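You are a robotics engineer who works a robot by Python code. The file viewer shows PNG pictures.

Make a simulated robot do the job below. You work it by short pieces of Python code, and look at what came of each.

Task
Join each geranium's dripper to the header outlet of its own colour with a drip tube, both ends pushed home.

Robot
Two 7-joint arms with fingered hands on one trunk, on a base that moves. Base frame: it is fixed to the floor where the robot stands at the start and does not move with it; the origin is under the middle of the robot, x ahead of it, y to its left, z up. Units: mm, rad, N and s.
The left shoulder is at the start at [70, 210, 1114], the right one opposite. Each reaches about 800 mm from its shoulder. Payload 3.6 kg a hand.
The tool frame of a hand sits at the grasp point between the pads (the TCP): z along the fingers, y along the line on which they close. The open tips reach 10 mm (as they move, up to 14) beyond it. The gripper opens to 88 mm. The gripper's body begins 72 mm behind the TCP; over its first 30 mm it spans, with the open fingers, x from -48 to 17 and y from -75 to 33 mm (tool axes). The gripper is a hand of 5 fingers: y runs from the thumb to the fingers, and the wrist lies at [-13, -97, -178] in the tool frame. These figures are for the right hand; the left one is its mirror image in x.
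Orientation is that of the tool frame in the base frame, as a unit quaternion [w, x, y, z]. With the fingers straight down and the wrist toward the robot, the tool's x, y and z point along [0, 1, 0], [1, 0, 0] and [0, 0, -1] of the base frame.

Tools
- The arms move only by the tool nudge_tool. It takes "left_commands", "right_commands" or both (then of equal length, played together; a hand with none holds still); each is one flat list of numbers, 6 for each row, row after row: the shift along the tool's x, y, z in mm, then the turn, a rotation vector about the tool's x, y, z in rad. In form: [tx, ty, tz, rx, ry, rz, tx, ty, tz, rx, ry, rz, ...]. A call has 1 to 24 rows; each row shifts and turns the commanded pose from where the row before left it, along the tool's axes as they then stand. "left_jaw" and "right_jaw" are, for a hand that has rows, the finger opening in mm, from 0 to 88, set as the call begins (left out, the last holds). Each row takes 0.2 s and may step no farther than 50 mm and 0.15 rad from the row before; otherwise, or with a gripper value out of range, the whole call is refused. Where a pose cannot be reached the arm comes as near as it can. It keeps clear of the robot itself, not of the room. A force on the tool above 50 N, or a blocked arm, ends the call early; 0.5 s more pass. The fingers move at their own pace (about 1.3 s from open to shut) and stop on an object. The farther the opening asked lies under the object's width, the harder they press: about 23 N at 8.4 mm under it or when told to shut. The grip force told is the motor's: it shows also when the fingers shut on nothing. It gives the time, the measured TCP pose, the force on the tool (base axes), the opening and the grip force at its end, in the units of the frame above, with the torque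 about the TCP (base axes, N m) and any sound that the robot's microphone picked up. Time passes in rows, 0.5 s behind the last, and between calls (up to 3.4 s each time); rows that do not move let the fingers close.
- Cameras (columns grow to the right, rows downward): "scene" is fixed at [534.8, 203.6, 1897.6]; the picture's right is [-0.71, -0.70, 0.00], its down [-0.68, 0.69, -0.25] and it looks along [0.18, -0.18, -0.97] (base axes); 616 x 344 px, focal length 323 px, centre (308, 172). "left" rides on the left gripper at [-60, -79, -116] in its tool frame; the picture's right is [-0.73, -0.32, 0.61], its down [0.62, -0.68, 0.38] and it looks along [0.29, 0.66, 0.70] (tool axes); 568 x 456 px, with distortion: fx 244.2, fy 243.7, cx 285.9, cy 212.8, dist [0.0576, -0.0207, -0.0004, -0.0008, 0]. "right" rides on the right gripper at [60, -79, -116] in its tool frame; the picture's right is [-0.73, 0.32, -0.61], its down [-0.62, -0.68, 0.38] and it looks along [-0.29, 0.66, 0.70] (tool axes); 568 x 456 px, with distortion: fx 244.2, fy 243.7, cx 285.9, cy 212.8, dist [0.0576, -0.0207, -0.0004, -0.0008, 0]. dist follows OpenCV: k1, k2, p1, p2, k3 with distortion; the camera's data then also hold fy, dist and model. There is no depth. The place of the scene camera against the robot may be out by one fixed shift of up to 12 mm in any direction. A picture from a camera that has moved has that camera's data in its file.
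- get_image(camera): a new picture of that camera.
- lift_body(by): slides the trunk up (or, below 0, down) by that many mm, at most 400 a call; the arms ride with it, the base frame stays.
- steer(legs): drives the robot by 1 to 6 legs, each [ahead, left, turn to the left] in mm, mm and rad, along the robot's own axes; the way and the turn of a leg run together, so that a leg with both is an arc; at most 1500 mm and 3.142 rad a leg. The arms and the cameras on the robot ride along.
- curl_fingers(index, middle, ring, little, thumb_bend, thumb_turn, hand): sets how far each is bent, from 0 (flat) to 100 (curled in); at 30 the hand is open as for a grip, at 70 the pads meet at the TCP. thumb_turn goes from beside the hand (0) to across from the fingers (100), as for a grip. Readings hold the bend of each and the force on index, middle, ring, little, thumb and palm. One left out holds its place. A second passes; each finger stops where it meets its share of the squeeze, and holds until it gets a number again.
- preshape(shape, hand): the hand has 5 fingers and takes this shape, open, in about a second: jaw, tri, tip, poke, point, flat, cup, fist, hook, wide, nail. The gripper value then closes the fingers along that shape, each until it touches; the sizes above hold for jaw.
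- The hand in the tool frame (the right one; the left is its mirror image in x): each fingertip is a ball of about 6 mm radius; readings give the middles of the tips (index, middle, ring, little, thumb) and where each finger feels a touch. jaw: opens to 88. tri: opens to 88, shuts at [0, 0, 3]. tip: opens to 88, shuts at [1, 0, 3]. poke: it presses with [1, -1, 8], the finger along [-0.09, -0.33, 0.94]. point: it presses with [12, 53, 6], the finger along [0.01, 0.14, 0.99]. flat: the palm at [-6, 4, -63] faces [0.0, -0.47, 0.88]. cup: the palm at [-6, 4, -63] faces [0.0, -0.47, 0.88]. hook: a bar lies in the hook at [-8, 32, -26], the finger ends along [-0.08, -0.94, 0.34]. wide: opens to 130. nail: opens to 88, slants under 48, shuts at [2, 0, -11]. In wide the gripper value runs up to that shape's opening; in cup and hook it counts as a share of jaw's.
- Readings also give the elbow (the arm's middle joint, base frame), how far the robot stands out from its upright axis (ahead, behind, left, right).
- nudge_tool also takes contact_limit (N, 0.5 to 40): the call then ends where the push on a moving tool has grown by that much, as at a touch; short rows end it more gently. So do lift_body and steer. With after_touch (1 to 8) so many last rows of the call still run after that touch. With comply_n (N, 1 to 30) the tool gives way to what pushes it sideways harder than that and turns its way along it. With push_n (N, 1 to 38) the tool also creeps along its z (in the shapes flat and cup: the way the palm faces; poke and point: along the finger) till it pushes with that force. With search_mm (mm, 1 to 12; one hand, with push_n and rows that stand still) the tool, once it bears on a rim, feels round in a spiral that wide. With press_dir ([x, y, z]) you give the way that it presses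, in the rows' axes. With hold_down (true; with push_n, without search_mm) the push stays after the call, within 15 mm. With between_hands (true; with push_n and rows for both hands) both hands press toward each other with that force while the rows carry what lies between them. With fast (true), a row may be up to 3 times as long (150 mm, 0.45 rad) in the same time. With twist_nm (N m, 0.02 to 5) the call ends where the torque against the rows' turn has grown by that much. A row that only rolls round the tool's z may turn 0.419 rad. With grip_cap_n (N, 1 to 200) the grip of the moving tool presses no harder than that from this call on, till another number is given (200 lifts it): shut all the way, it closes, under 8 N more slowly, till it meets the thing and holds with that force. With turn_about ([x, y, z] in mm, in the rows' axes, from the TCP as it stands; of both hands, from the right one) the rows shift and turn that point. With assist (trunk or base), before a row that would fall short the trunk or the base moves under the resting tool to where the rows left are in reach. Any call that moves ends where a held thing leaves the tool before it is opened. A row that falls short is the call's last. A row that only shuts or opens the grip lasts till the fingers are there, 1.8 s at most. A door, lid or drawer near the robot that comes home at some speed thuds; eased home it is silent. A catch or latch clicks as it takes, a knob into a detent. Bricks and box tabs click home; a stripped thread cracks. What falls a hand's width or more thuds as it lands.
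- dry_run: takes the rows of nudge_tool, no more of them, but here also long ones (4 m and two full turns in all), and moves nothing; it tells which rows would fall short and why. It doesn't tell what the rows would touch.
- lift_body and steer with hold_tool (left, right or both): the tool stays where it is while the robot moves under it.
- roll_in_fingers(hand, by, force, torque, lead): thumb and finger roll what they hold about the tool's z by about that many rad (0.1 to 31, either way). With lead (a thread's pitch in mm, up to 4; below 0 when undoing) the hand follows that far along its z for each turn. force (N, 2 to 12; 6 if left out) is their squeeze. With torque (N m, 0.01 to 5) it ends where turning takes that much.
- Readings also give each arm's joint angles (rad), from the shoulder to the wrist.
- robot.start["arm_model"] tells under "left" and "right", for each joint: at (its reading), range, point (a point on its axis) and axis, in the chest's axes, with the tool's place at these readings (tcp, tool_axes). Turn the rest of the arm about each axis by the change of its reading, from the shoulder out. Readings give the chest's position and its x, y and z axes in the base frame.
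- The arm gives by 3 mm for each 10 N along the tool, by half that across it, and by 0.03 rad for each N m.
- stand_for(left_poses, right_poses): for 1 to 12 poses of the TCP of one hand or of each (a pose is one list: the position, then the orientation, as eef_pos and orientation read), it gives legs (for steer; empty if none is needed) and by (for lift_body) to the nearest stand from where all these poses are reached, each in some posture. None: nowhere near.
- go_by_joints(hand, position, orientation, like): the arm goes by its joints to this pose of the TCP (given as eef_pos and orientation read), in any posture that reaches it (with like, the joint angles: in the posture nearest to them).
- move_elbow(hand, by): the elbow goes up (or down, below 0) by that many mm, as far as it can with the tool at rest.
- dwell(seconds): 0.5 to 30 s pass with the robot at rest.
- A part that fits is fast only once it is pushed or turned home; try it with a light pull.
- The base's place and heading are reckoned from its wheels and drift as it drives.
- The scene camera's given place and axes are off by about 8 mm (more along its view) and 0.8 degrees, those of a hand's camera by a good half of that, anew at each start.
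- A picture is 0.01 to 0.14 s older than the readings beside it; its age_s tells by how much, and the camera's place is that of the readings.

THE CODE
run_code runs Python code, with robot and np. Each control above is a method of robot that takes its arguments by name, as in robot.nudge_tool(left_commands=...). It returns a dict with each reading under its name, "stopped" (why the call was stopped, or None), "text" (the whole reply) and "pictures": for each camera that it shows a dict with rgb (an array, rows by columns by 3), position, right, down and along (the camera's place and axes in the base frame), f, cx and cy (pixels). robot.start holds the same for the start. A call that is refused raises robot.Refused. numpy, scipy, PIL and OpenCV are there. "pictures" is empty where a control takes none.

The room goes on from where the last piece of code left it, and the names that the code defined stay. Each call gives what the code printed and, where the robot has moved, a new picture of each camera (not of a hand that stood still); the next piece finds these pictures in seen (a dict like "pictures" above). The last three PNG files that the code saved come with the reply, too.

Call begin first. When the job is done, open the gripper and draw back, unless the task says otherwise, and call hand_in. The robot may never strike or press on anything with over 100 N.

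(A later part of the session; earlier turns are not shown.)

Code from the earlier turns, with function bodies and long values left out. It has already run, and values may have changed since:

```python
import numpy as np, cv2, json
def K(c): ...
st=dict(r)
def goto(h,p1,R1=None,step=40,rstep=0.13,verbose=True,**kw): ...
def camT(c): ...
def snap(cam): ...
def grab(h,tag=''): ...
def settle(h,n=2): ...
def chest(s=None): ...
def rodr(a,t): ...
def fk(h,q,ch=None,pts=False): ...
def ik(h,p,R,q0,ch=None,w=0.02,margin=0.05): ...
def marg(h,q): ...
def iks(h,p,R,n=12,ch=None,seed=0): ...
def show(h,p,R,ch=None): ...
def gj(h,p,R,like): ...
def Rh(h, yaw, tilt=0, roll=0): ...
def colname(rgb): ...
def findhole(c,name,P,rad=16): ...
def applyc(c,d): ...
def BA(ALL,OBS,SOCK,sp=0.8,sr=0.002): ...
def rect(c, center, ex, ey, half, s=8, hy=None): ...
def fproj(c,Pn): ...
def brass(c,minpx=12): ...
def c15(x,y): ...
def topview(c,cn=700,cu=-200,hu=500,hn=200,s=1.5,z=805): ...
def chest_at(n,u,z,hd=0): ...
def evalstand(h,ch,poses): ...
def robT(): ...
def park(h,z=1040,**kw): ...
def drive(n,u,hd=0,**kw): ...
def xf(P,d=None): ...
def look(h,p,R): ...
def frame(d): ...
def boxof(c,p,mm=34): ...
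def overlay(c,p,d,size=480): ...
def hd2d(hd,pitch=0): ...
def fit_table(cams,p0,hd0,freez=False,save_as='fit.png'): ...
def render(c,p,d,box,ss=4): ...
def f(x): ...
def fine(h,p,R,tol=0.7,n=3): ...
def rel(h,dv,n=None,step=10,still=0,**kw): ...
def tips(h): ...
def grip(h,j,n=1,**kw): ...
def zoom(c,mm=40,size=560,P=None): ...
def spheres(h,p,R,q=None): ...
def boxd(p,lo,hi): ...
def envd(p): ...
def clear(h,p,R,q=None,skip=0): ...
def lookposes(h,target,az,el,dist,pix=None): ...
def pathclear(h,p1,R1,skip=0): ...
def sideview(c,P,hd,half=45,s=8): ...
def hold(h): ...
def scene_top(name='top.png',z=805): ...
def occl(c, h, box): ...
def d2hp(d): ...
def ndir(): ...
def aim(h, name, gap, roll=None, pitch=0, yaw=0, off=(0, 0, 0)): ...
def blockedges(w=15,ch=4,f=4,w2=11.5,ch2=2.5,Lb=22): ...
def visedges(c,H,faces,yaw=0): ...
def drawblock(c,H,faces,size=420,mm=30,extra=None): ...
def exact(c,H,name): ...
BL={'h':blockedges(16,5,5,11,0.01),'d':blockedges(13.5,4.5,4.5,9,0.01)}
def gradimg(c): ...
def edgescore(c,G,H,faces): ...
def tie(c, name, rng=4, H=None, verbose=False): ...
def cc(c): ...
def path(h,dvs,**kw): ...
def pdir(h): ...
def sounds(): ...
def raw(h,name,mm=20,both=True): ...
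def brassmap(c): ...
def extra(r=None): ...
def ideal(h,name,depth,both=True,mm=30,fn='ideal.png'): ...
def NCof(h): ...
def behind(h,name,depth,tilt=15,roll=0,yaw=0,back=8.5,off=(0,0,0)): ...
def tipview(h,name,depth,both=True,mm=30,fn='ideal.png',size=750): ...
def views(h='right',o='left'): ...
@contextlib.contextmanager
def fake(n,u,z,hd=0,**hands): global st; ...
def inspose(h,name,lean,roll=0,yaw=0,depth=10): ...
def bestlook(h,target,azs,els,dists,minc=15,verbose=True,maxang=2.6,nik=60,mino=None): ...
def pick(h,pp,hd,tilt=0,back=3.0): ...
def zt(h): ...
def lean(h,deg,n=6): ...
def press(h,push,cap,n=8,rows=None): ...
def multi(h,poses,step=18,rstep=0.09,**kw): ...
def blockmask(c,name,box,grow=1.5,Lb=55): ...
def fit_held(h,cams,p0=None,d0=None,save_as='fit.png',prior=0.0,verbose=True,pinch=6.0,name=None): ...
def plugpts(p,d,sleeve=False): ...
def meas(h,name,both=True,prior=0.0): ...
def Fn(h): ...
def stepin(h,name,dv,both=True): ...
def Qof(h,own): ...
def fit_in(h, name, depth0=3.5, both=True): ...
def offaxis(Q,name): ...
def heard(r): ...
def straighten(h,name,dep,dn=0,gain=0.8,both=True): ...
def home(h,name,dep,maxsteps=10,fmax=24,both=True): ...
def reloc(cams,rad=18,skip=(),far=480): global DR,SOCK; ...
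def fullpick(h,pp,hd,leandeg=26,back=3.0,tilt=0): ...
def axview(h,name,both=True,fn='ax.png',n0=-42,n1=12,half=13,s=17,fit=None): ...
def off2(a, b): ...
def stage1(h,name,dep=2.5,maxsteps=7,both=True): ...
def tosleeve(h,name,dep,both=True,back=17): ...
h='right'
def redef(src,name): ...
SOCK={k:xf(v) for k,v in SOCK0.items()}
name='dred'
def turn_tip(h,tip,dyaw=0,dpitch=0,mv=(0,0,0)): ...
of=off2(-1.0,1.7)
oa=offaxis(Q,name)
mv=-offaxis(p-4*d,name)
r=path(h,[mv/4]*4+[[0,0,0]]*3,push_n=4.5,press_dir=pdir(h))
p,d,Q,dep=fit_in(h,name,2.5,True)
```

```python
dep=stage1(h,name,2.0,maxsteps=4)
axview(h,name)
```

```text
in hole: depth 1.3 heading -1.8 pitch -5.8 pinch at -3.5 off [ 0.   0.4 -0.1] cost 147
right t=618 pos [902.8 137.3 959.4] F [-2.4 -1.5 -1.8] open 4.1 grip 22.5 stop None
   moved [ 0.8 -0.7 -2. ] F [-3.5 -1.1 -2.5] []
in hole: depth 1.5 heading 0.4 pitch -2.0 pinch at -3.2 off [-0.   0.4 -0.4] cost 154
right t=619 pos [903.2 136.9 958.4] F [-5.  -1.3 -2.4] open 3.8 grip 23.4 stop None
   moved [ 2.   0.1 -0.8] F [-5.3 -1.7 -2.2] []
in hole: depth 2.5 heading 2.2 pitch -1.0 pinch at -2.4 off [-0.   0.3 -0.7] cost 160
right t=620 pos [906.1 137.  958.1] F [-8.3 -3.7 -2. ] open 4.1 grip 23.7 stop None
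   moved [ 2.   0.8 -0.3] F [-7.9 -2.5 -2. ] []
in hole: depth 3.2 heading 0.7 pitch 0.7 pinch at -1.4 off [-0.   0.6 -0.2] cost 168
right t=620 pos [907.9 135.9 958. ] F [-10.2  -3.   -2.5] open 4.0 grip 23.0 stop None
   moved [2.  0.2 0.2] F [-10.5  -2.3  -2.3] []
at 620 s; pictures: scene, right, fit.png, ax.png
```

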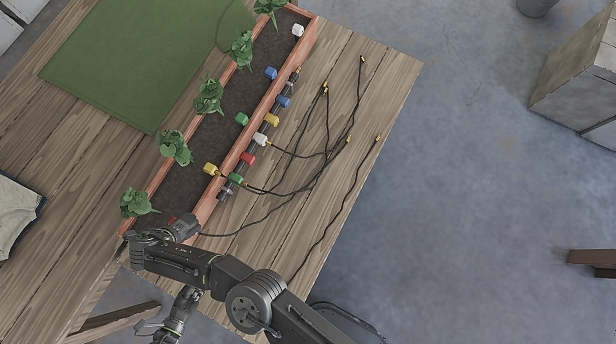

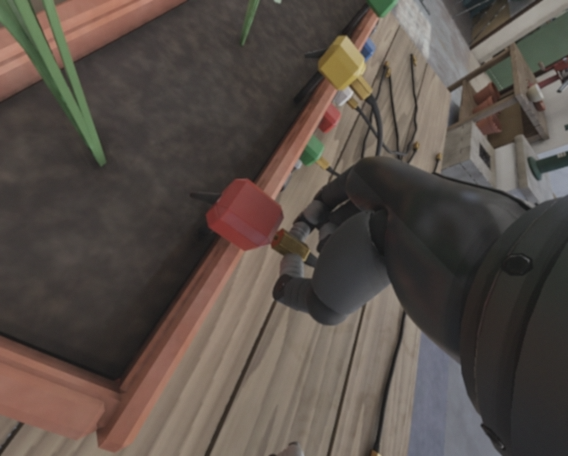

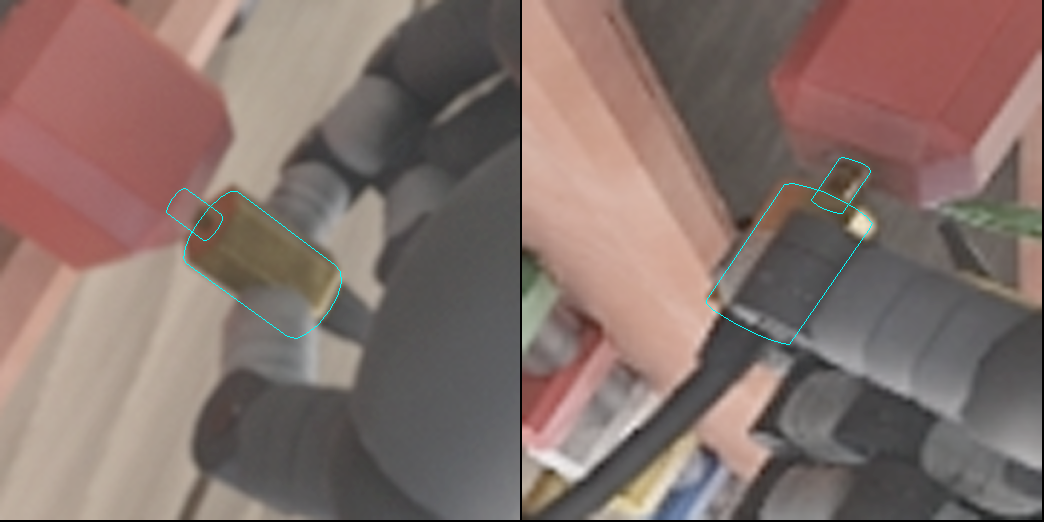

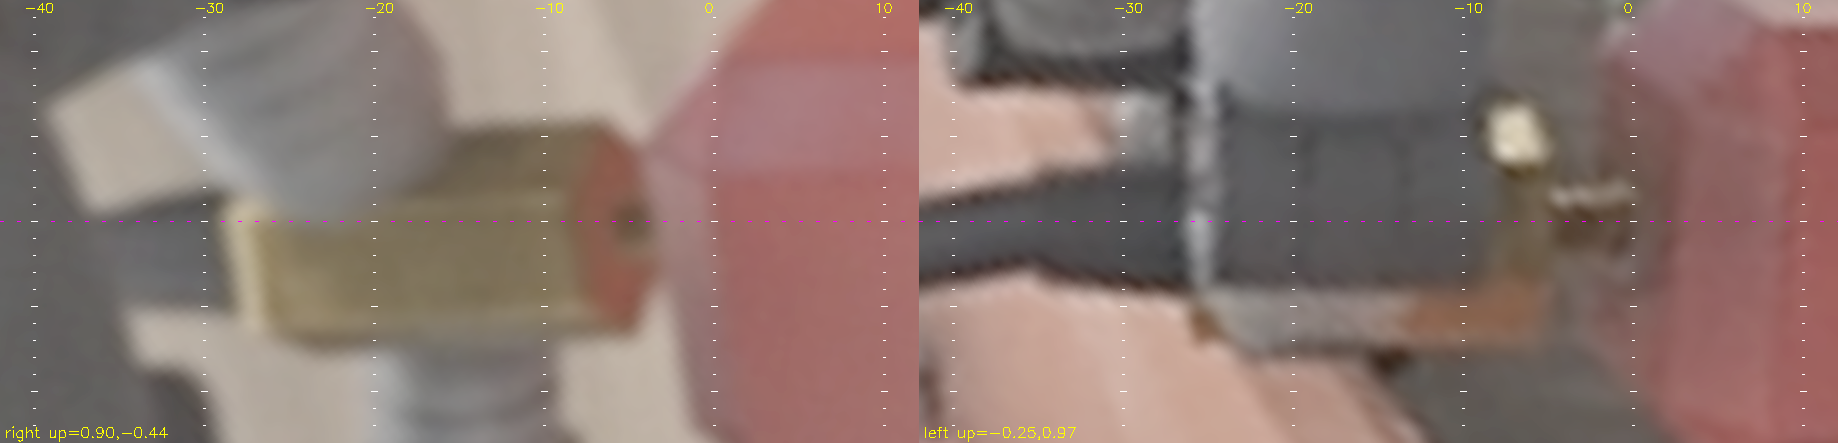

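```python
dep=stage1(h,name,4.0,maxsteps=3)
p,d,Q,dep=fit_in(h,name,dep,True)
axview(h,name)
```

```text
in hole: depth 3.7 heading 1.6 pitch 1.0 pinch at -0.7 off [ 0.   0.1 -1.3] cost 197
right t=621 pos [907.4 137.8 956.1] F [-13.1  -3.1  -2.6] open 4.0 grip 23.3 stop None
   moved [2.  0.5 0.3] F [-12.9  -3.   -2.1] []
in hole: depth 2.8 heading 2.6 pitch 7.8 pinch at 1.0 off [-0.   1.  -0.1] cost 231
right t=622 pos [909.8 138.8 959.5] F [-10.   -2.3  -3.8] open 4.3 grip 23.2 stop None
   moved [0.8 0.9 2. ] F [-10.3  -2.9  -2.5] []
in hole: depth 5.2 heading -4.6 pitch -2.4 pinch at 0.8 off [-0.   0.3 -0.6] cost 201
right t=623 pos [910.2 138.2 959.1] F [-10.7  -1.2  -0.7] open 4.1 grip 23.0 stop None
   moved [ 0.8 -1.5 -0.8] F [-10.9  -1.   -1. ] []
in hole: depth 5.2 heading -2.7 pitch -0.3 pinch at 1.5 off [0.  0.6 0.1] cost 212
at 623 s; pictures: scene, fit.png, ax.png
```

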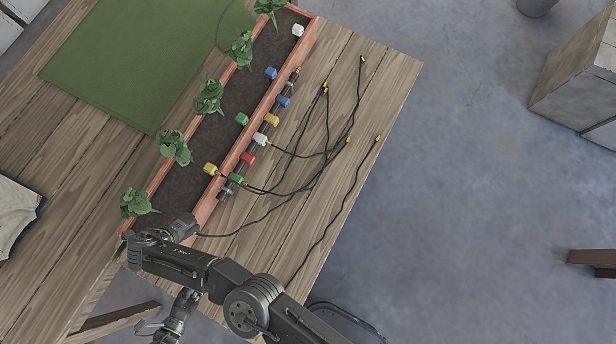

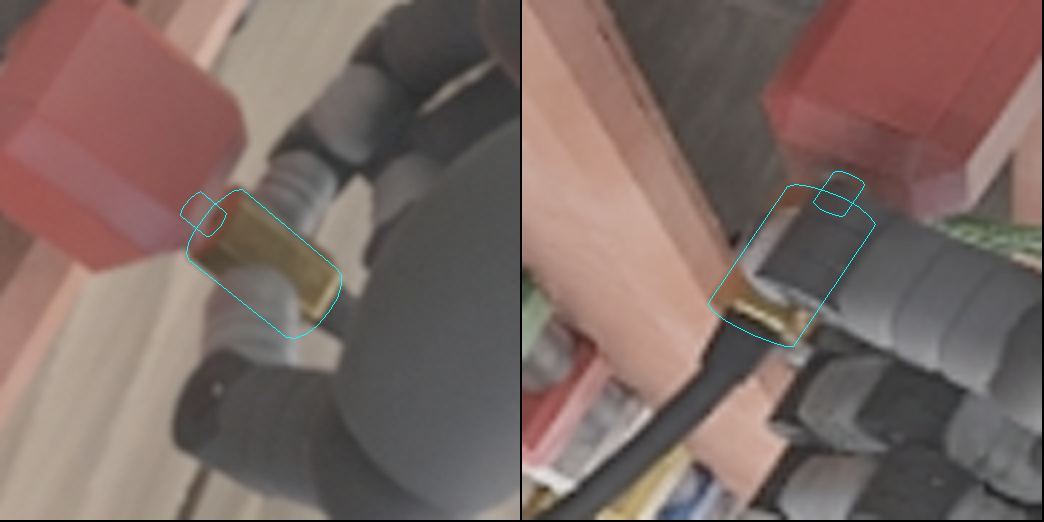

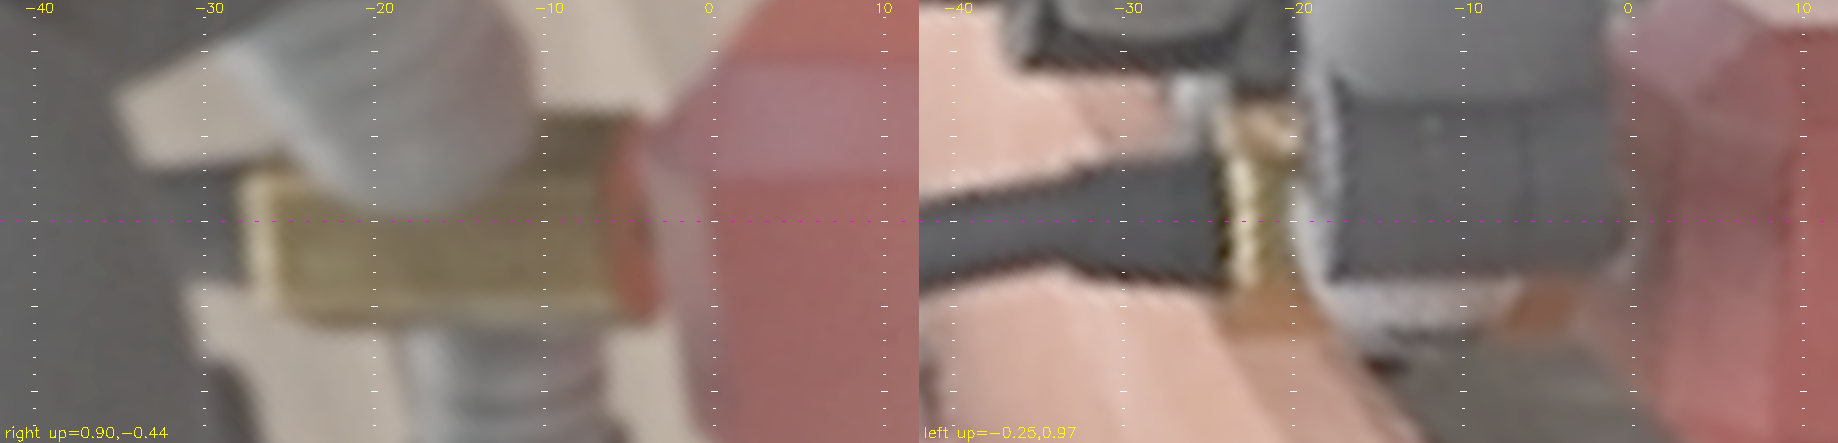

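```python
dep=tosleeve(h,name,5.5)
p,d,Q,dep=fit_in(h,name,dep,True)
axview(h,name)
```

```text
right t=624 pos [908.8 138.8 958.9] F [-1.2 -0.3 -1.7] open 4.6 grip 23.1 stop None
right t=626 pos [908.4 139.  959.1] F [ 0.6 -1.  -0.1] open 17.6 grip 0.0 stop None
   tips [1.6, 15.4, -10.7] [2.8, -14.8, -10.6] ff [0.0, 0.1, 0.0, 0.0, 0.0, 0.1]
in hole: depth 5.4 heading -1.7 pitch 2.7 pinch at -0.9 off [-0.   1.3  1.1] cost 195
right t=627 pos [891.4 138.7 958.4] F [ 0.6 -0.1  0.9] open 17.6 grip 0.0 stop None
in hole: depth 5.7 heading -0.1 pitch 3.4 pinch at -18.2 off [-0.1  1.4  1.4] cost 99
right t=628 pos [892.2 137.4 956.1] F [ 1.2 -0.4  0.2] open 17.6 grip 0.2 stop None
right t=630 pos [892.2 137.8 955.7] F [-0.5 -0.  -0.1] open 3.5 grip 5.1 stop None
   tips [2.7, 6.2, -9.9] [1.8, -10.9, -12.0] ff [3.2, 0.0, 0.0, 0.0, 2.3, 0.1]
   tips [2.7, 6.2, -9.9] [1.8, -10.9, -12.0] ff [3.2, 0.0, 0.0, 0.0, 2.3, 0.1] ['right_touch: [[4.4, 1.5, -11.1], -, -, -, [2.5, -5.4, -11.9]]']
right t=631 pos [892.1 137.8 955.8] F [-0.2 -0.   1.1] open 1.7 grip 13.0 stop None
   tips [3.3, 4.9, -9.8] [2.2, -10.3, -12.3] ff [8.0, 0.0, 0.0, 0.0, 5.8, 0.1]
   tips [3.3, 4.9, -9.8] [2.2, -10.3, -12.3] ff [8.0, 0.0, 0.0, 0.0, 5.8, 0.1] ['right_touch: [[3.1, 1.8, -10.6], -, -, -, [2.3, -5.5, -12.5]]']
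in hole: depth 5.5 heading 2.7 pitch 4.7 pinch at -17.1 off [-0.   1.1 -0.2] cost 117
at 631 s; pictures: scene, right, fit.png, ax.png
```

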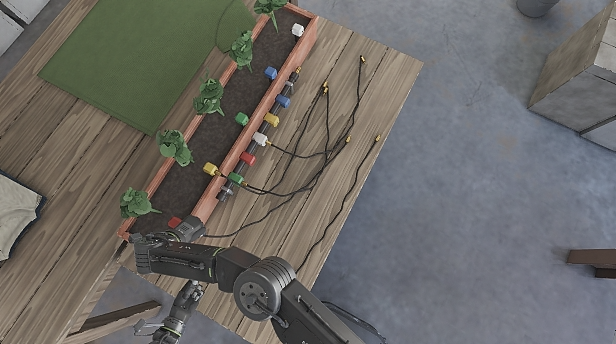

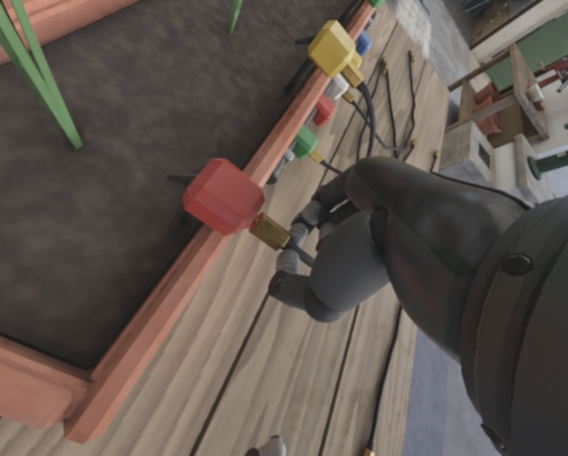

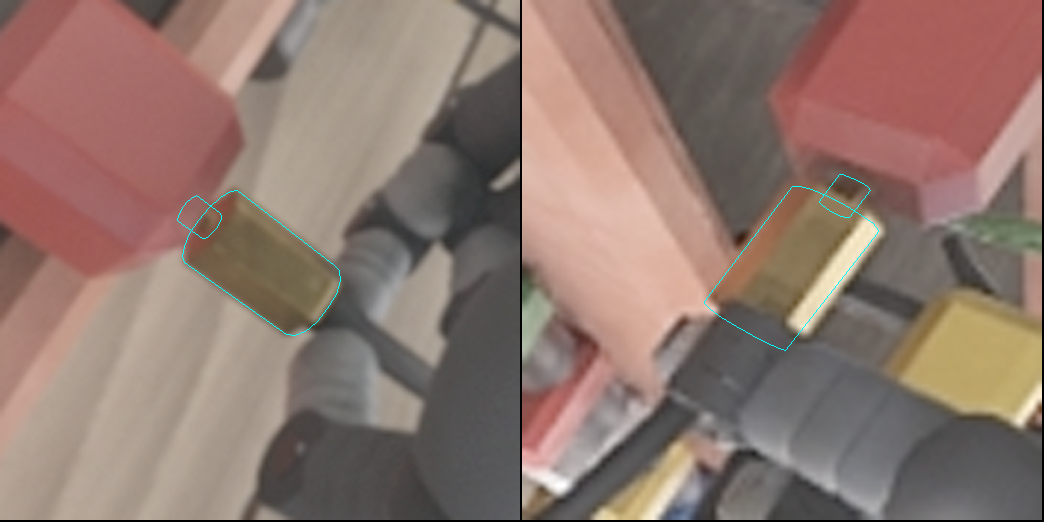

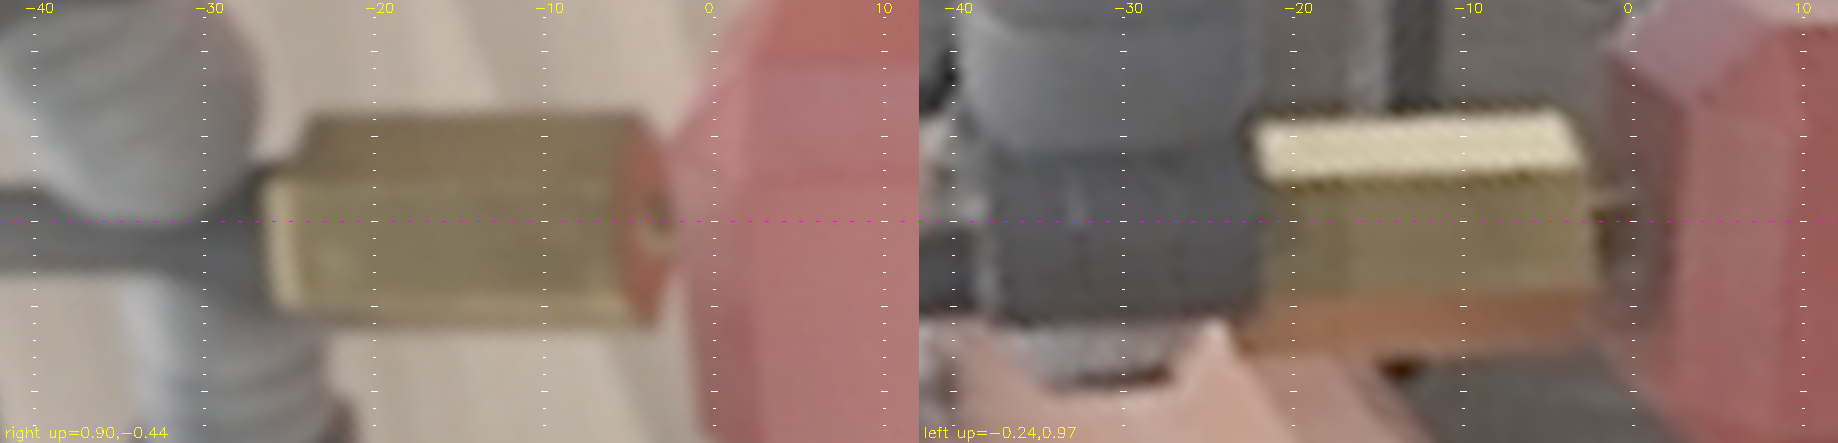

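```python
sn,dep=home(h,name,6,maxsteps=7)
print(sn,dep)
axview(h,name)
```

```text
in hole: depth 5.7 heading 2.7 pitch 4.4 pinch at -17.3 off [-0.   1.1 -0.3] cost 112
right t=632 pos [893.  136.1 958.2] F [-2.6 -1.  -0.7] open 1.7 grip 13.4 stop None
   moved [0.7 1.1 1.9] F [-2.5 -0.7 -0.6] []
in hole: depth 5.3 heading 2.0 pitch 4.0 pinch at -16.4 off [-0.1  1.2  0.7] cost 112
right t=633 pos [892.7 137.8 959.2] F [-4.7 -0.6 -1.5] open 1.6 grip 12.6 stop None
   moved [0.7 0.9 1.8] F [-4.1 -1.1 -1.1] []
in hole: depth 5.6 heading 0.3 pitch 0.5 pinch at -16.2 off [-0.   0.8  0.4] cost 98
right t=634 pos [893.6 137.  960.3] F [-6.8 -0.1 -2.1] open 1.0 grip 12.9 stop None
   moved [2.  0.1 0.2] F [-7.1 -1.  -1.6] []
in hole: depth 5.7 heading 2.4 pitch -0.8 pinch at -15.3 off [-0.1  1.5 -0. ] cost 99
right t=635 pos [895.3 138.9 960.4] F [-9.6 -1.3 -2.1] open 1.1 grip 13.0 stop None
   moved [ 2.   1.  -0.3] F [-9.4 -0.7 -2.1] []
in hole: depth 5.6 heading 1.8 pitch -1.6 pinch at -13.9 off [-0.1  1.6 -0.3] cost 103
right t=636 pos [895.9 139.3 956.7] F [-12.1  -1.8  -3. ] open 1.3 grip 13.1 stop None
   moved [ 2.   0.7 -0.7] F [-12.   -1.7  -2.8] []
in hole: depth 6.0 heading 1.5 pitch -2.5 pinch at -12.5 off [-0.1  2.6 -1.8] cost 138
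right t=636 pos [899.4 142.5 955. ] F [-12.3   0.2  -5.5] open 0.0 grip 12.9 stop None
   moved [ 2.   0.6 -1.1] F [-12.6  -0.2  -4.1] []
in hole: depth 4.7 heading 4.2 pitch -1.4 pinch at -9.4 off [-0.6  6.3 -4.4] cost 113
right t=638 pos [901.1 143.  953. ] F [-5.3 -0.4 -9.6] open 0.0 grip 13.4 stop None
   moved [-0.   1.9 -0.6] F [-9.3 -0.2 -7.6] []
side load
in hole: depth 3.8 heading 8.3 pitch 9.2 pinch at -5.6 off [-1.2  9.2 -1.1] cost 221
False 3.830591403934863
at 638 s; pictures: scene, right, fit.png, ax.png
```

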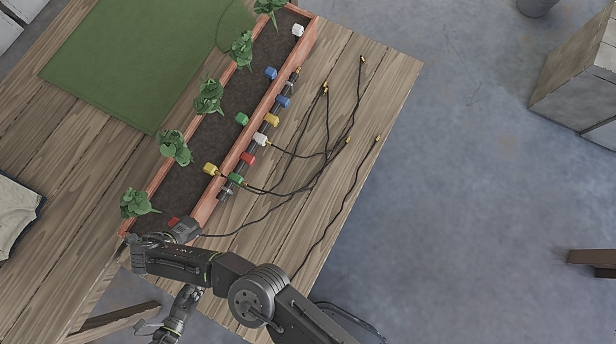

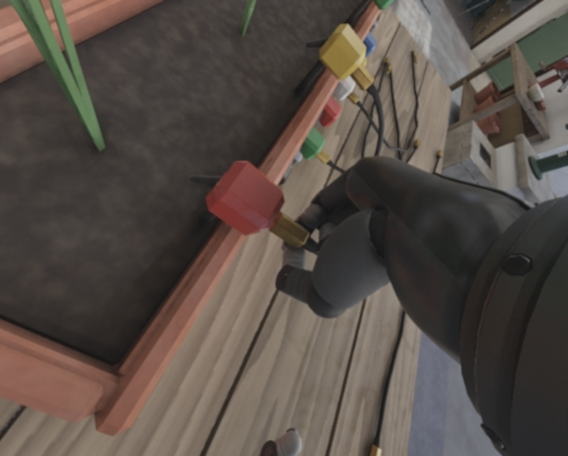

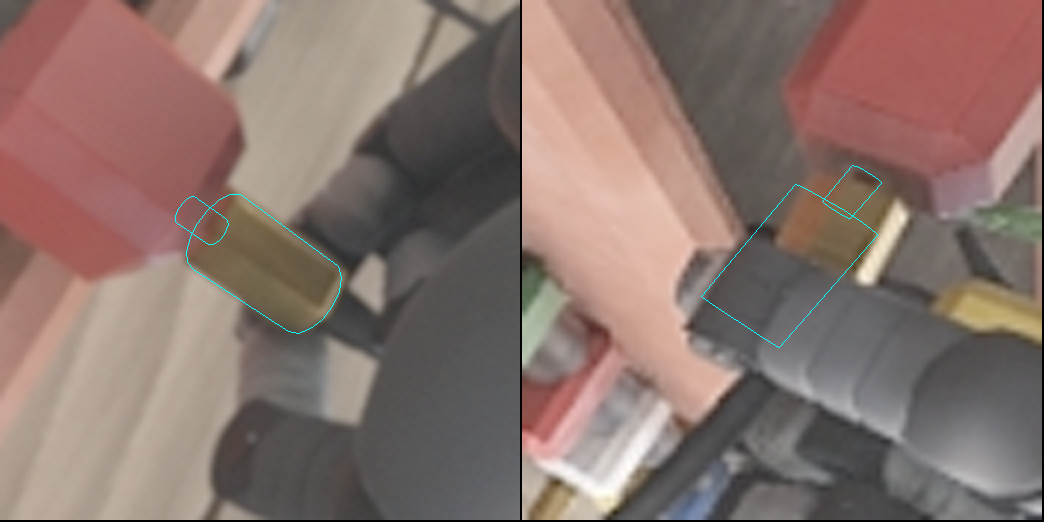

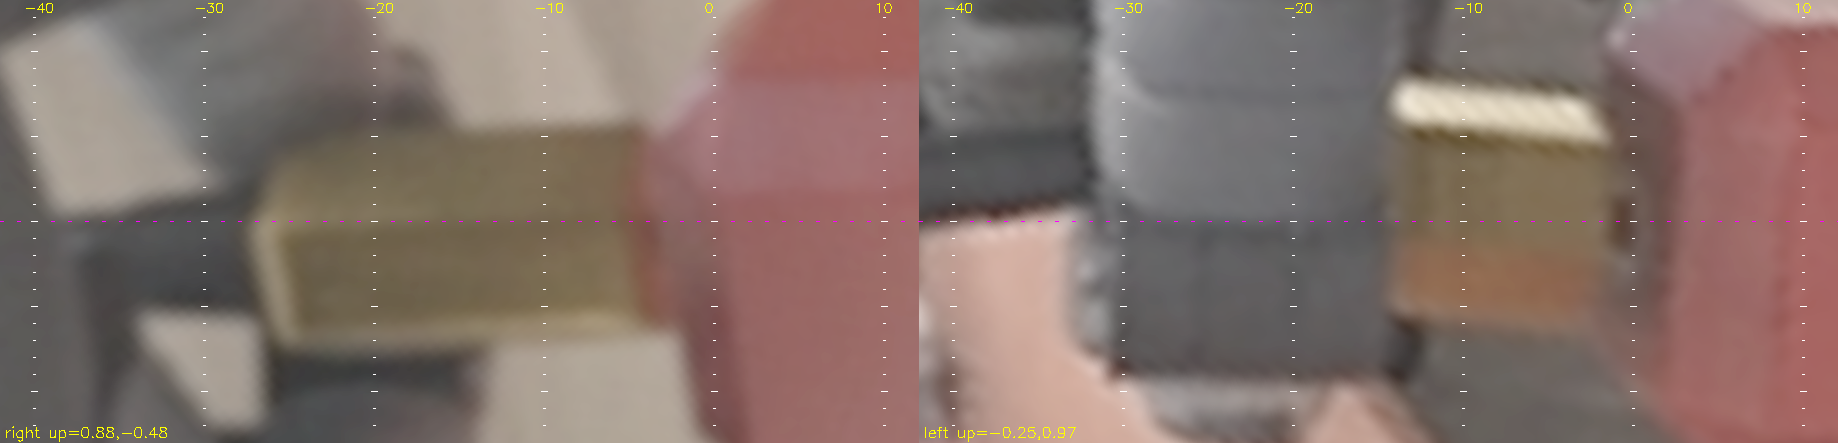

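```python
path(h,[[-2,0,-1]]*2+[[0,0,0]]*1);print(Fn(h))
grip(h,19,n=2,grip_cap_n=200)
goto(h,[889,137,957],step=4);settle(h,3)
axview(h,name)
print(BL)
```

```text
right t=639 pos [896.2 142.  954.8] F [-2.6  0.5 -4.8] open 0.0 grip 12.5 stop None
[-9.3 -0.2 -7.6]
right t=641 pos [897.3 143.5 954.3] F [-0.4 -0.8 -0.4] open 20.3 grip 0.0 stop None
   tips [2.7, 15.7, -11.3] [2.1, -16.3, -10.8] ff [0.1, 0.1, 0.0, 0.0, 0.0, 0.1]
right t=642 pos [890.3 137.2 957.5] F [0.3 0.  0.1] open 20.4 grip 0.0 stop None
   err [1.3 0.2 0.5] rot 0.005
{'h': [array([[  0.,  11.,  11.],
       [  0.,  11.,  11.],
       [  0., -11.,  11.],
       [  0., -11.,  11.],
       [  0., -11., -11.],
       [  0., -11., -11.],
       [  0.,  11., -11.],
       [  0.,  11., -11.]]), array([[ 0., 11., 11.],
       [ 0., 11., 11.],
       [ 5., 11., 16.],
       [ 5., 16., 11.]]), array([[  0.,  11.,  11.],
       [  0., -11.,  11.],
       [  5., -11.,  16.],
       [  5.,  11.,  16.]]), array([[  0., -11.,  11.],
       [  0., -11.,  11.],
       [  5., -16.,  11.],
       [  5., -11.,  16.]]), array([[  0., -11.,  11.],
       [  0., -11., -11.],
       [  5., -16., -11.],
       [  5., -16.,  11.]]), array([[  0., -11., -11.],
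       [  0., -11., -11.],
       [  5., -11., -16.],
       [  5., -16., -11.]]), array([[  0., -11., -11.],
       [  0.,  11., -11.],
       [  5.,  11., -16.],
       [  5., -11., -16.]]), array([[  0.,  11., -11.],
       [  0.,  11., -11.],
       [  5.,  16., -11.],
       [  5.,  11., -16.]]), array([[  0.,  11., -11.],
       [  0.,  11.,  11.],
       [  5.,  16.,  11.],
       [  5.,  16., -11.]]), array([[ 5, 16, 11],
       [ 5, 11, 16],
       [22, 11, 16],
       [22, 16, 11]]), array([[  5,  11,  16],
       [  5, -11,  16],
       [ 22, -11,  16],
       [ 22,  11,  16]]), array([[  5, -11,  16],
       [  5, -16,  11],
       [ 22, -16,  11],
       [ 22, -11,  16]]), array([[  5, -16,  11],
       [  5, -16, -11],
       [ 22, -16, -11],
       [ 22, -16,  11]]), array([[  5, -16, -11],
       [  5, -11, -16],
       [ 22, -11, -16],
       [ 22, -16, -11]]), array([[  5, -11, -16],
       [  5,  11, -16],
       [ 22,  11, -16],
       [ 22, -11, -16]]), array([[  5,  11, -16],
       [  5,  16, -11],
       [ 22,  16, -11],
       [ 22,  11, -16]]), array([[  5,  16, -11],
       [  5,  16,  11],
       [ 22,  16,  11],
       [ 22,  16, -11]])], 'd': [array([[ 0.,  9.,  9.],
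       [ 0.,  9.,  9.],
       [ 0., -9.,  9.],
       [ 0., -9.,  9.],
       [ 0., -9., -9.],
       [ 0., -9., -9.],
       [ 0.,  9., -9.],
       [ 0.,  9., -9.]]), array([[ 0. ,  9. ,  9. ],
       [ 0. ,  9. ,  9. ],
       [ 4.5,  9. , 13.5],
       [ 4.5, 13.5,  9. ]]), array([[ 0. ,  9. ,  9. ],
       [ 0. , -9. ,  9. ],
       [ 4.5, -9. , 13.5],
       [ 4.5,  9. , 13.5]]), array([[  0. ,  -9. ,   9. ],
       [  0. ,  -9. ,   9. ],
       [  4.5, -13.5,   9. ],
       [  4.5,  -9. ,  13.5]]), array([[  0. ,  -9. ,   9. ],
       [  0. ,  -9. ,  -9. ],
       [  4.5, -13.5,  -9. ],
       [  4.5, -13.5,   9. ]]), array([[  0. ,  -9. ,  -9. ],
       [  0. ,  -9. ,  -9. ],
       [  4.5,  -9. , -13.5],
       [  4.5, -13.5,  -9. ]]), array([[  0. ,  -9. ,  -9. ],
       [  0. ,   9. ,  -9. ],
       [  4.5,   9. , -13.5],
       [  4.5,  -9. , -13.5]]), array([[  0. ,   9. ,  -9. ],
       [  0. ,   9. ,  -9. ],
       [  4.5,  13.5,  -9. ],
       [  4.5,   9. , -13.5]]), array([[ 0. ,  9. , -9. ],
       [ 0. ,  9. ,  9. ],
       [ 4.5, 13.5,  9. ],
       [ 4.5, 13.5, -9. ]]), array([[ 4.5, 13.5,  9. ],
       [ 4.5,  9. , 13.5],
       [22. ,  9. , 13.5],
       [22. , 13.5,  9. ]]), array([[ 4.5,  9. , 13.5],
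       [ 4.5, -9. , 13.5],
       [22. , -9. , 13.5],
       [22. ,  9. , 13.5]]), array([[  4.5,  -9. ,  13.5],
       [  4.5, -13.5,   9. ],
       [ 22. , -13.5,   9. ],
       [ 22. ,  -9. ,  13.5]]), array([[  4.5, -13.5,   9. ],
       [  4.5, -13.5,  -9. ],
       [ 22. , -13.5,  -9. ],
       [ 22. , -13.5,   9. ]]), array([[  4.5, -13.5,  -9. ],
       [  4.5,  -9. , -13.5],
       [ 22. ,  -9. , -13.5],
       [ 22. , -13.5,  -9. ]]), array([[  4.5,  -9. , -13.5],
       [  4.5,   9. , -13.5],
       [ 22. ,   9. , -13.5],
       [ 22. ,  -9. , -13.5]]), array([[  4.5,   9. , -13.5],
       [  4.5,  13.5,  -9. ],
       [ 22. ,  13.5,  -9. ],
       [ 22. ,   9. , -13.5]]), array([[ 4.5, 13.5, -9. ],
       [ 4.5, 13.5,  9. ],
       [22. , 13.5,  9. ],
       [22. , 13.5, -9. ]])]}
at 643 s; pictures: scene, right, ax.png
```

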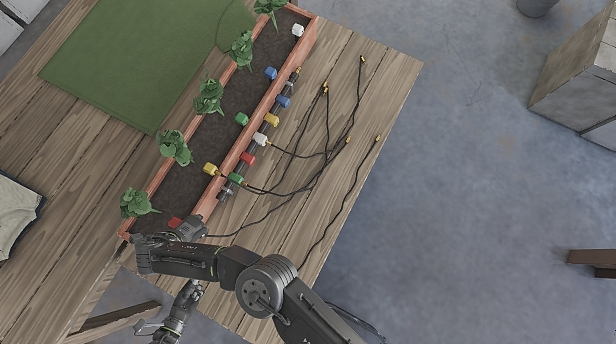

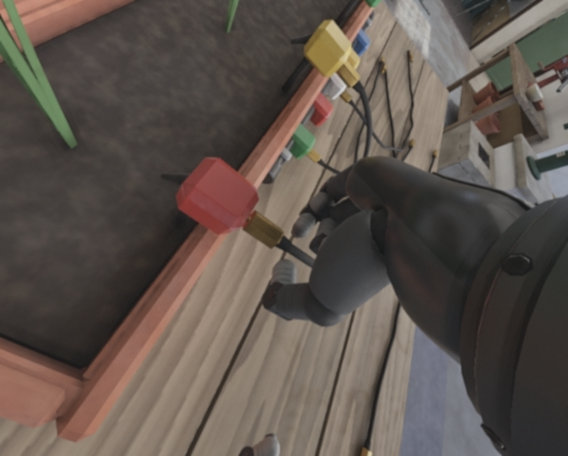

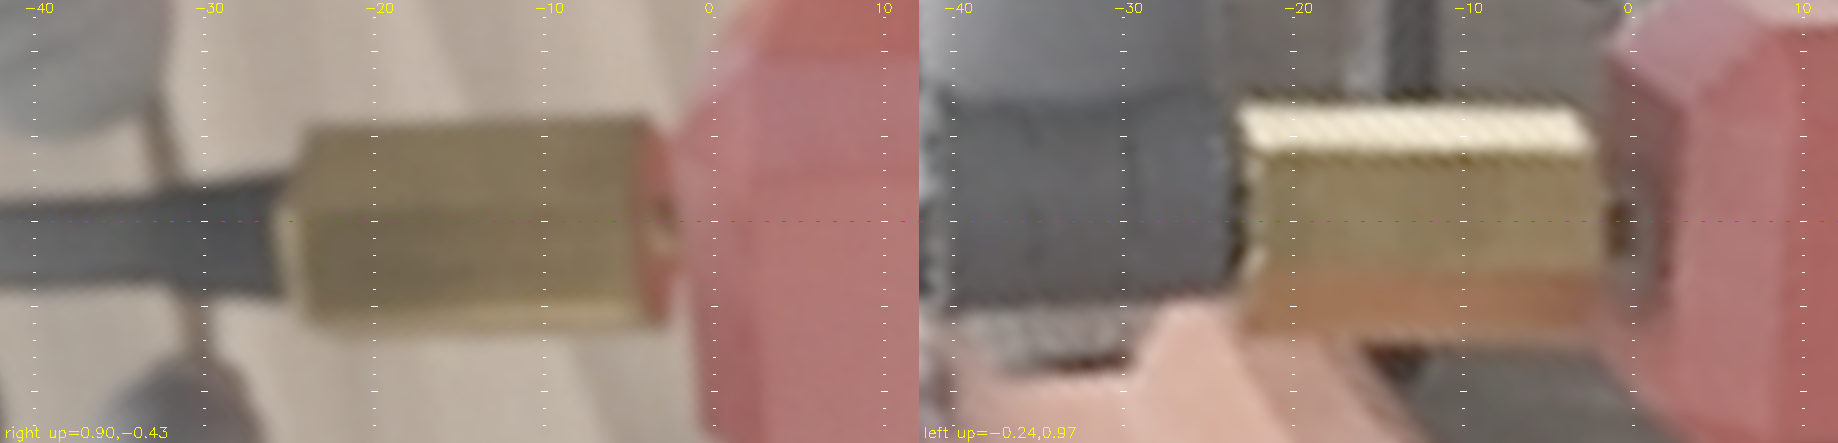

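```python
def regrip(h,name,dep,back=16.5,dz=1.0,both=True):
    grip(h,17,n=1,grip_cap_n=200)
    for i in range(3):
        p,d,Q,dep=fit_in(h,name,dep,both)
        mv=p-back*d-Q+[0,0,dz]
        if np.linalg.norm(offaxis(mv+SOCK[name],name))<0.7 and abs(mv[0])<1.3: break
        rel(h,mv*(1 if i==0 else 0.8),step=6,still=2)
    grip(h,0,n=5,grip_cap_n=5);hold(h)
    grip(h,0,n=2,grip_cap_n=13);hold(h);st.pop(h+'_mean force',None)
    p,d,Q,dep=fit_in(h,name,dep,both)
    return dep
dep=regrip(h,name,6.5)
axview(h,name)
```

```text
right t=644 pos [890.3 137.4 957.5] F [-0.5 -0.2 -0.1] open 16.3 grip 0.1 stop None
   tips [2.1, 14.1, -10.3] [1.7, -14.2, -11.1] ff [0.0, 0.0, 0.0, 0.0, 0.0, 0.1]
in hole: depth 6.2 heading 5.2 pitch 5.6 pinch at -20.2 off [-0.5  2.2  2.7] cost 119
right t=645 pos [895.  133.5 956.8] F [-1.1 -0.1 -0.2] open 16.2 grip 0.0 stop None
in hole: depth 6.1 heading 5.0 pitch 6.5 pinch at -16.0 off [ 0.  -1.1  0.8] cost 166
right t=646 pos [893.7 134.6 955.7] F [-0.4  0.4 -0.4] open 16.2 grip 0.1 stop None
in hole: depth 5.9 heading 4.8 pitch 6.9 pinch at -16.2 off [-0.1  0.3  0.8] cost 158
right t=648 pos [893.7 134.4 955.9] F [-1.4  0.1  0.3] open 0.8 grip 5.2 stop None
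   tips [3.6, 2.8, -9.3] [2.1, -13.2, -11.0] ff [4.0, 0.0, 0.1, 0.1, 2.7, 0.1]
   tips [3.6, 2.8, -9.3] [2.1, -13.2, -11.0] ff [4.0, 0.0, 0.1, 0.1, 2.7, 0.1] ['right_touch: [[2.6, 0.3, -10.7], -, -, -, [2.5, -8.0, -12.4]]']
right t=649 pos [893.7 134.4 955.3] F [-0.  -0.5 -0.1] open 0.7 grip 13.0 stop None
   tips [4.5, 2.3, -10.6] [2.1, -11.8, -12.4] ff [9.2, 0.0, 0.1, 0.1, 5.8, 0.1]
   tips [4.5, 2.3, -10.6] [2.1, -11.8, -12.4] ff [9.2, 0.0, 0.1, 0.1, 5.8, 0.1] ['right_touch: [[4.6, -0.4, -11.9], -, -, -, [3.6, -6.5, -12.7]]']
in hole: depth 6.0 heading 4.4 pitch 5.5 pinch at -16.5 off [ 0.  -0.1 -0.4] cost 141
at 649 s; pictures: scene, right, fit.png, ax.png
```

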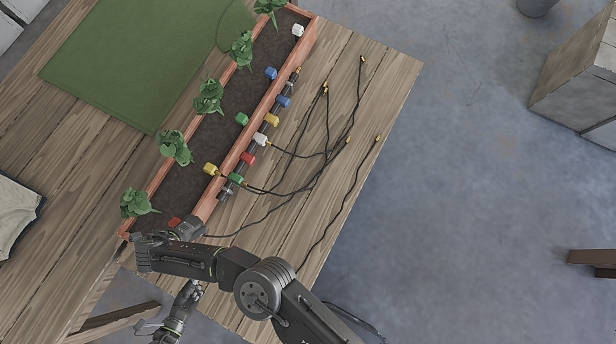

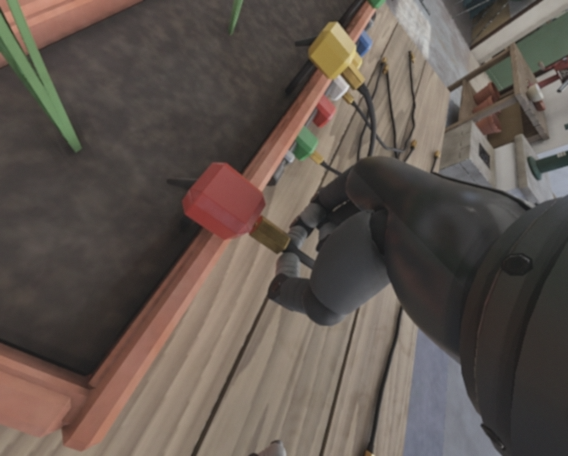

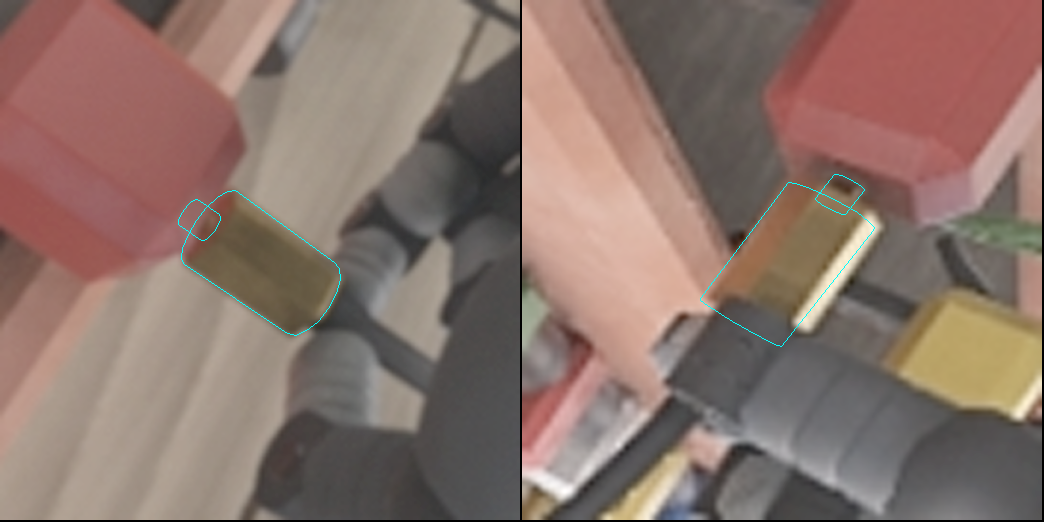

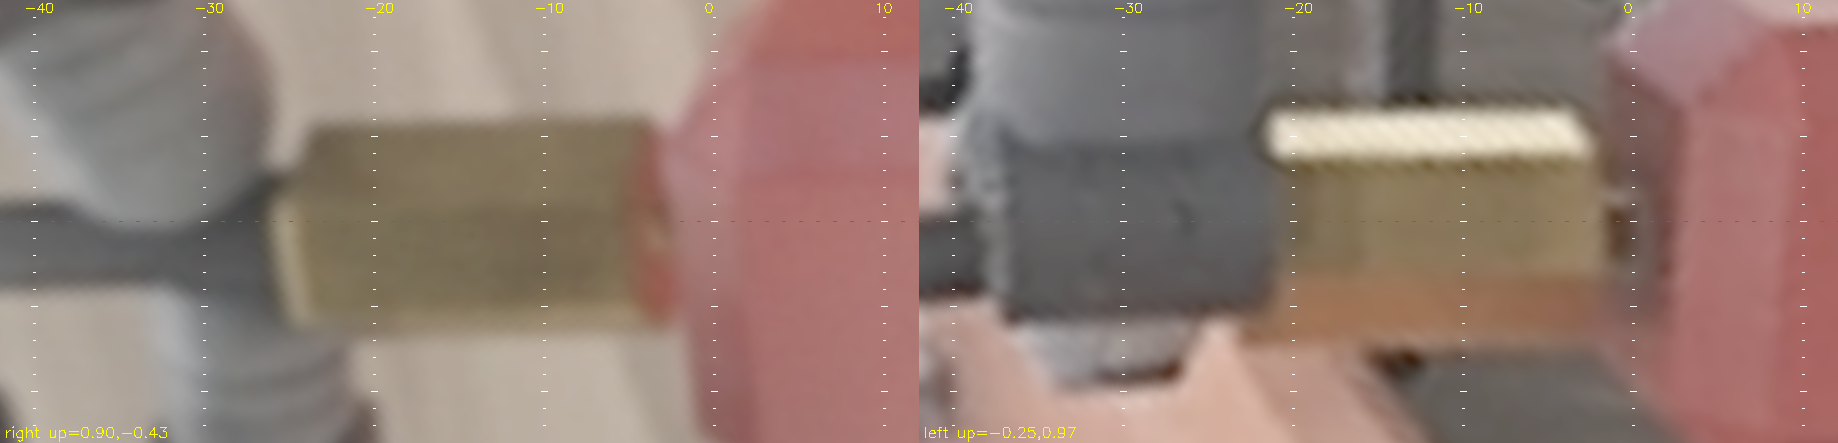

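```python
grip(h,15,n=2,grip_cap_n=200)
rel(h,[0,0.8,3.0],n=2,still=2)
grip(h,0,n=5,grip_cap_n=5);hold(h)
grip(h,0,n=2,grip_cap_n=13);hold(h);st.pop(h+'_mean force',None)
axview(h,name)
```

```text
right t=650 pos [893.8 134.6 955.8] F [ 0.7 -0.1  0. ] open 16.3 grip 0.1 stop None
   tips [1.6, 13.8, -11.3] [2.1, -14.7, -10.2] ff [0.1, 0.0, 0.0, 0.1, 0.0, 0.1]
right t=651 pos [893.9 136.7 959.1] F [0.5 0.  0.7] open 16.8 grip 0.0 stop None
right t=653 pos [893.8 137.  959.1] F [ 0.2  0.8 -0.8] open 3.2 grip 5.3 stop None
   tips [2.6, 6.9, -11.6] [2.2, -11.4, -12.4] ff [2.9, 0.0, 0.1, 0.1, 2.2, 0.0]
   tips [2.6, 6.9, -11.6] [2.2, -11.4, -12.4] ff [2.9, 0.0, 0.1, 0.1, 2.2, 0.0] ['right_touch: [[2.9, 1.9, -10.1], -, -, -, [3.2, -6.2, -11.2]]']
right t=654 pos [893.3 136.8 959.3] F [-1.6  0.4 -0.1] open 2.4 grip 13.1 stop None
   tips [4.6, 4.8, -11.1] [1.8, -10.3, -12.0] ff [8.0, 0.0, 0.0, 0.0, 6.2, 0.0]
   tips [4.6, 4.8, -11.1] [1.8, -10.3, -12.0] ff [8.0, 0.0, 0.0, 0.0, 6.2, 0.0] ['right_touch: [[5.3, 1.7, -9.8], -, -, -, [3.1, -6.8, -10.0]]']
at 654 s; pictures: scene, right, ax.png
```

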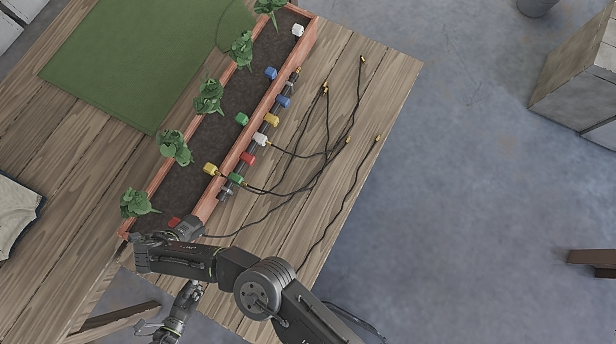

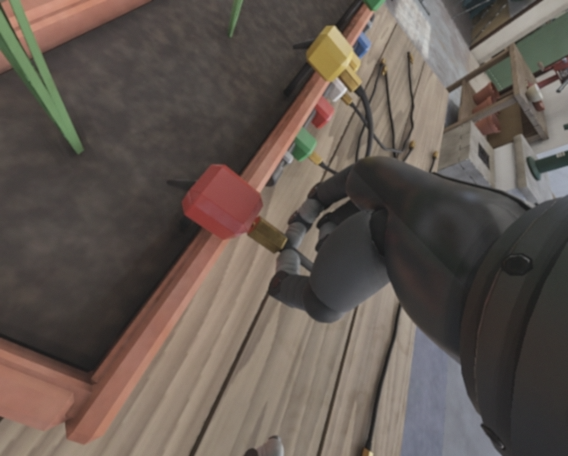

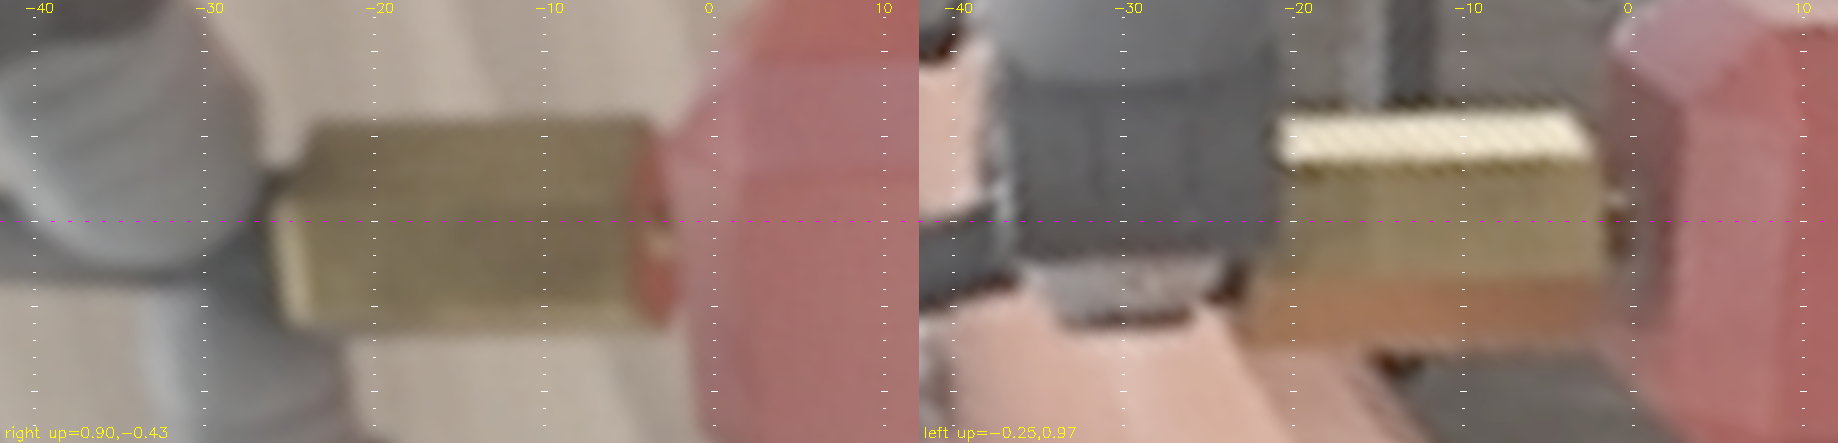

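```python
def push_home(h,n=6,fmax=19,step=2.0,omin=0.7):
    sn=False
    for i in range(n):
        st.pop(h+'_mean force',None)
        r=path(h,[step/2*ndir()]*2+[[0,0,0]]*2);F=Fn(h);hs=heard(r);print('   F',F,hs)
        was=sn;sn|=any('snap' in l for l in hs)
        if r['stopped'] or F[0]<-fmax or was or st[h+'_opening']<omin or np.hypot(F[1],F[2])>5.5: break
    return sn
sn=push_home(h,6);print(sn)
axview(h,name)
```

```text
right t=654 pos [893.5 136.1 961. ] F [-4.3 -0.6  0.4] open 1.9 grip 12.7 stop None
   F [-4.5 -0.8 -0.4] []
right t=655 pos [896.2 135.6 960.1] F [-6.  -1.2 -0.2] open 2.0 grip 12.9 stop None
   F [-6.4 -1.2  0.2] []
right t=656 pos [896.6 134.6 959.1] F [-10.4  -1.6   0.3] open 1.9 grip 13.3 stop None
   F [-9.7 -1.8  0.1] []
right t=657 pos [897.3 134.4 960.5] F [-12.8  -1.7   0.6] open 1.8 grip 13.0 stop None
   F [-13.1  -2.1   0.2] []
right t=658 pos [898.9 135.2 960.7] F [-15.   -2.2   1.8] open 1.8 grip 12.9 stop None
   F [-14.5  -2.7  -0.7] ['heard: snap']
right t=659 pos [899.1 135.2 960.5] F [-19.5  -1.7  -0.3] open 1.8 grip 12.8 stop None
   F [-19.2  -1.8  -0.4] []
True
at 659 s; pictures: scene, right, ax.png
```

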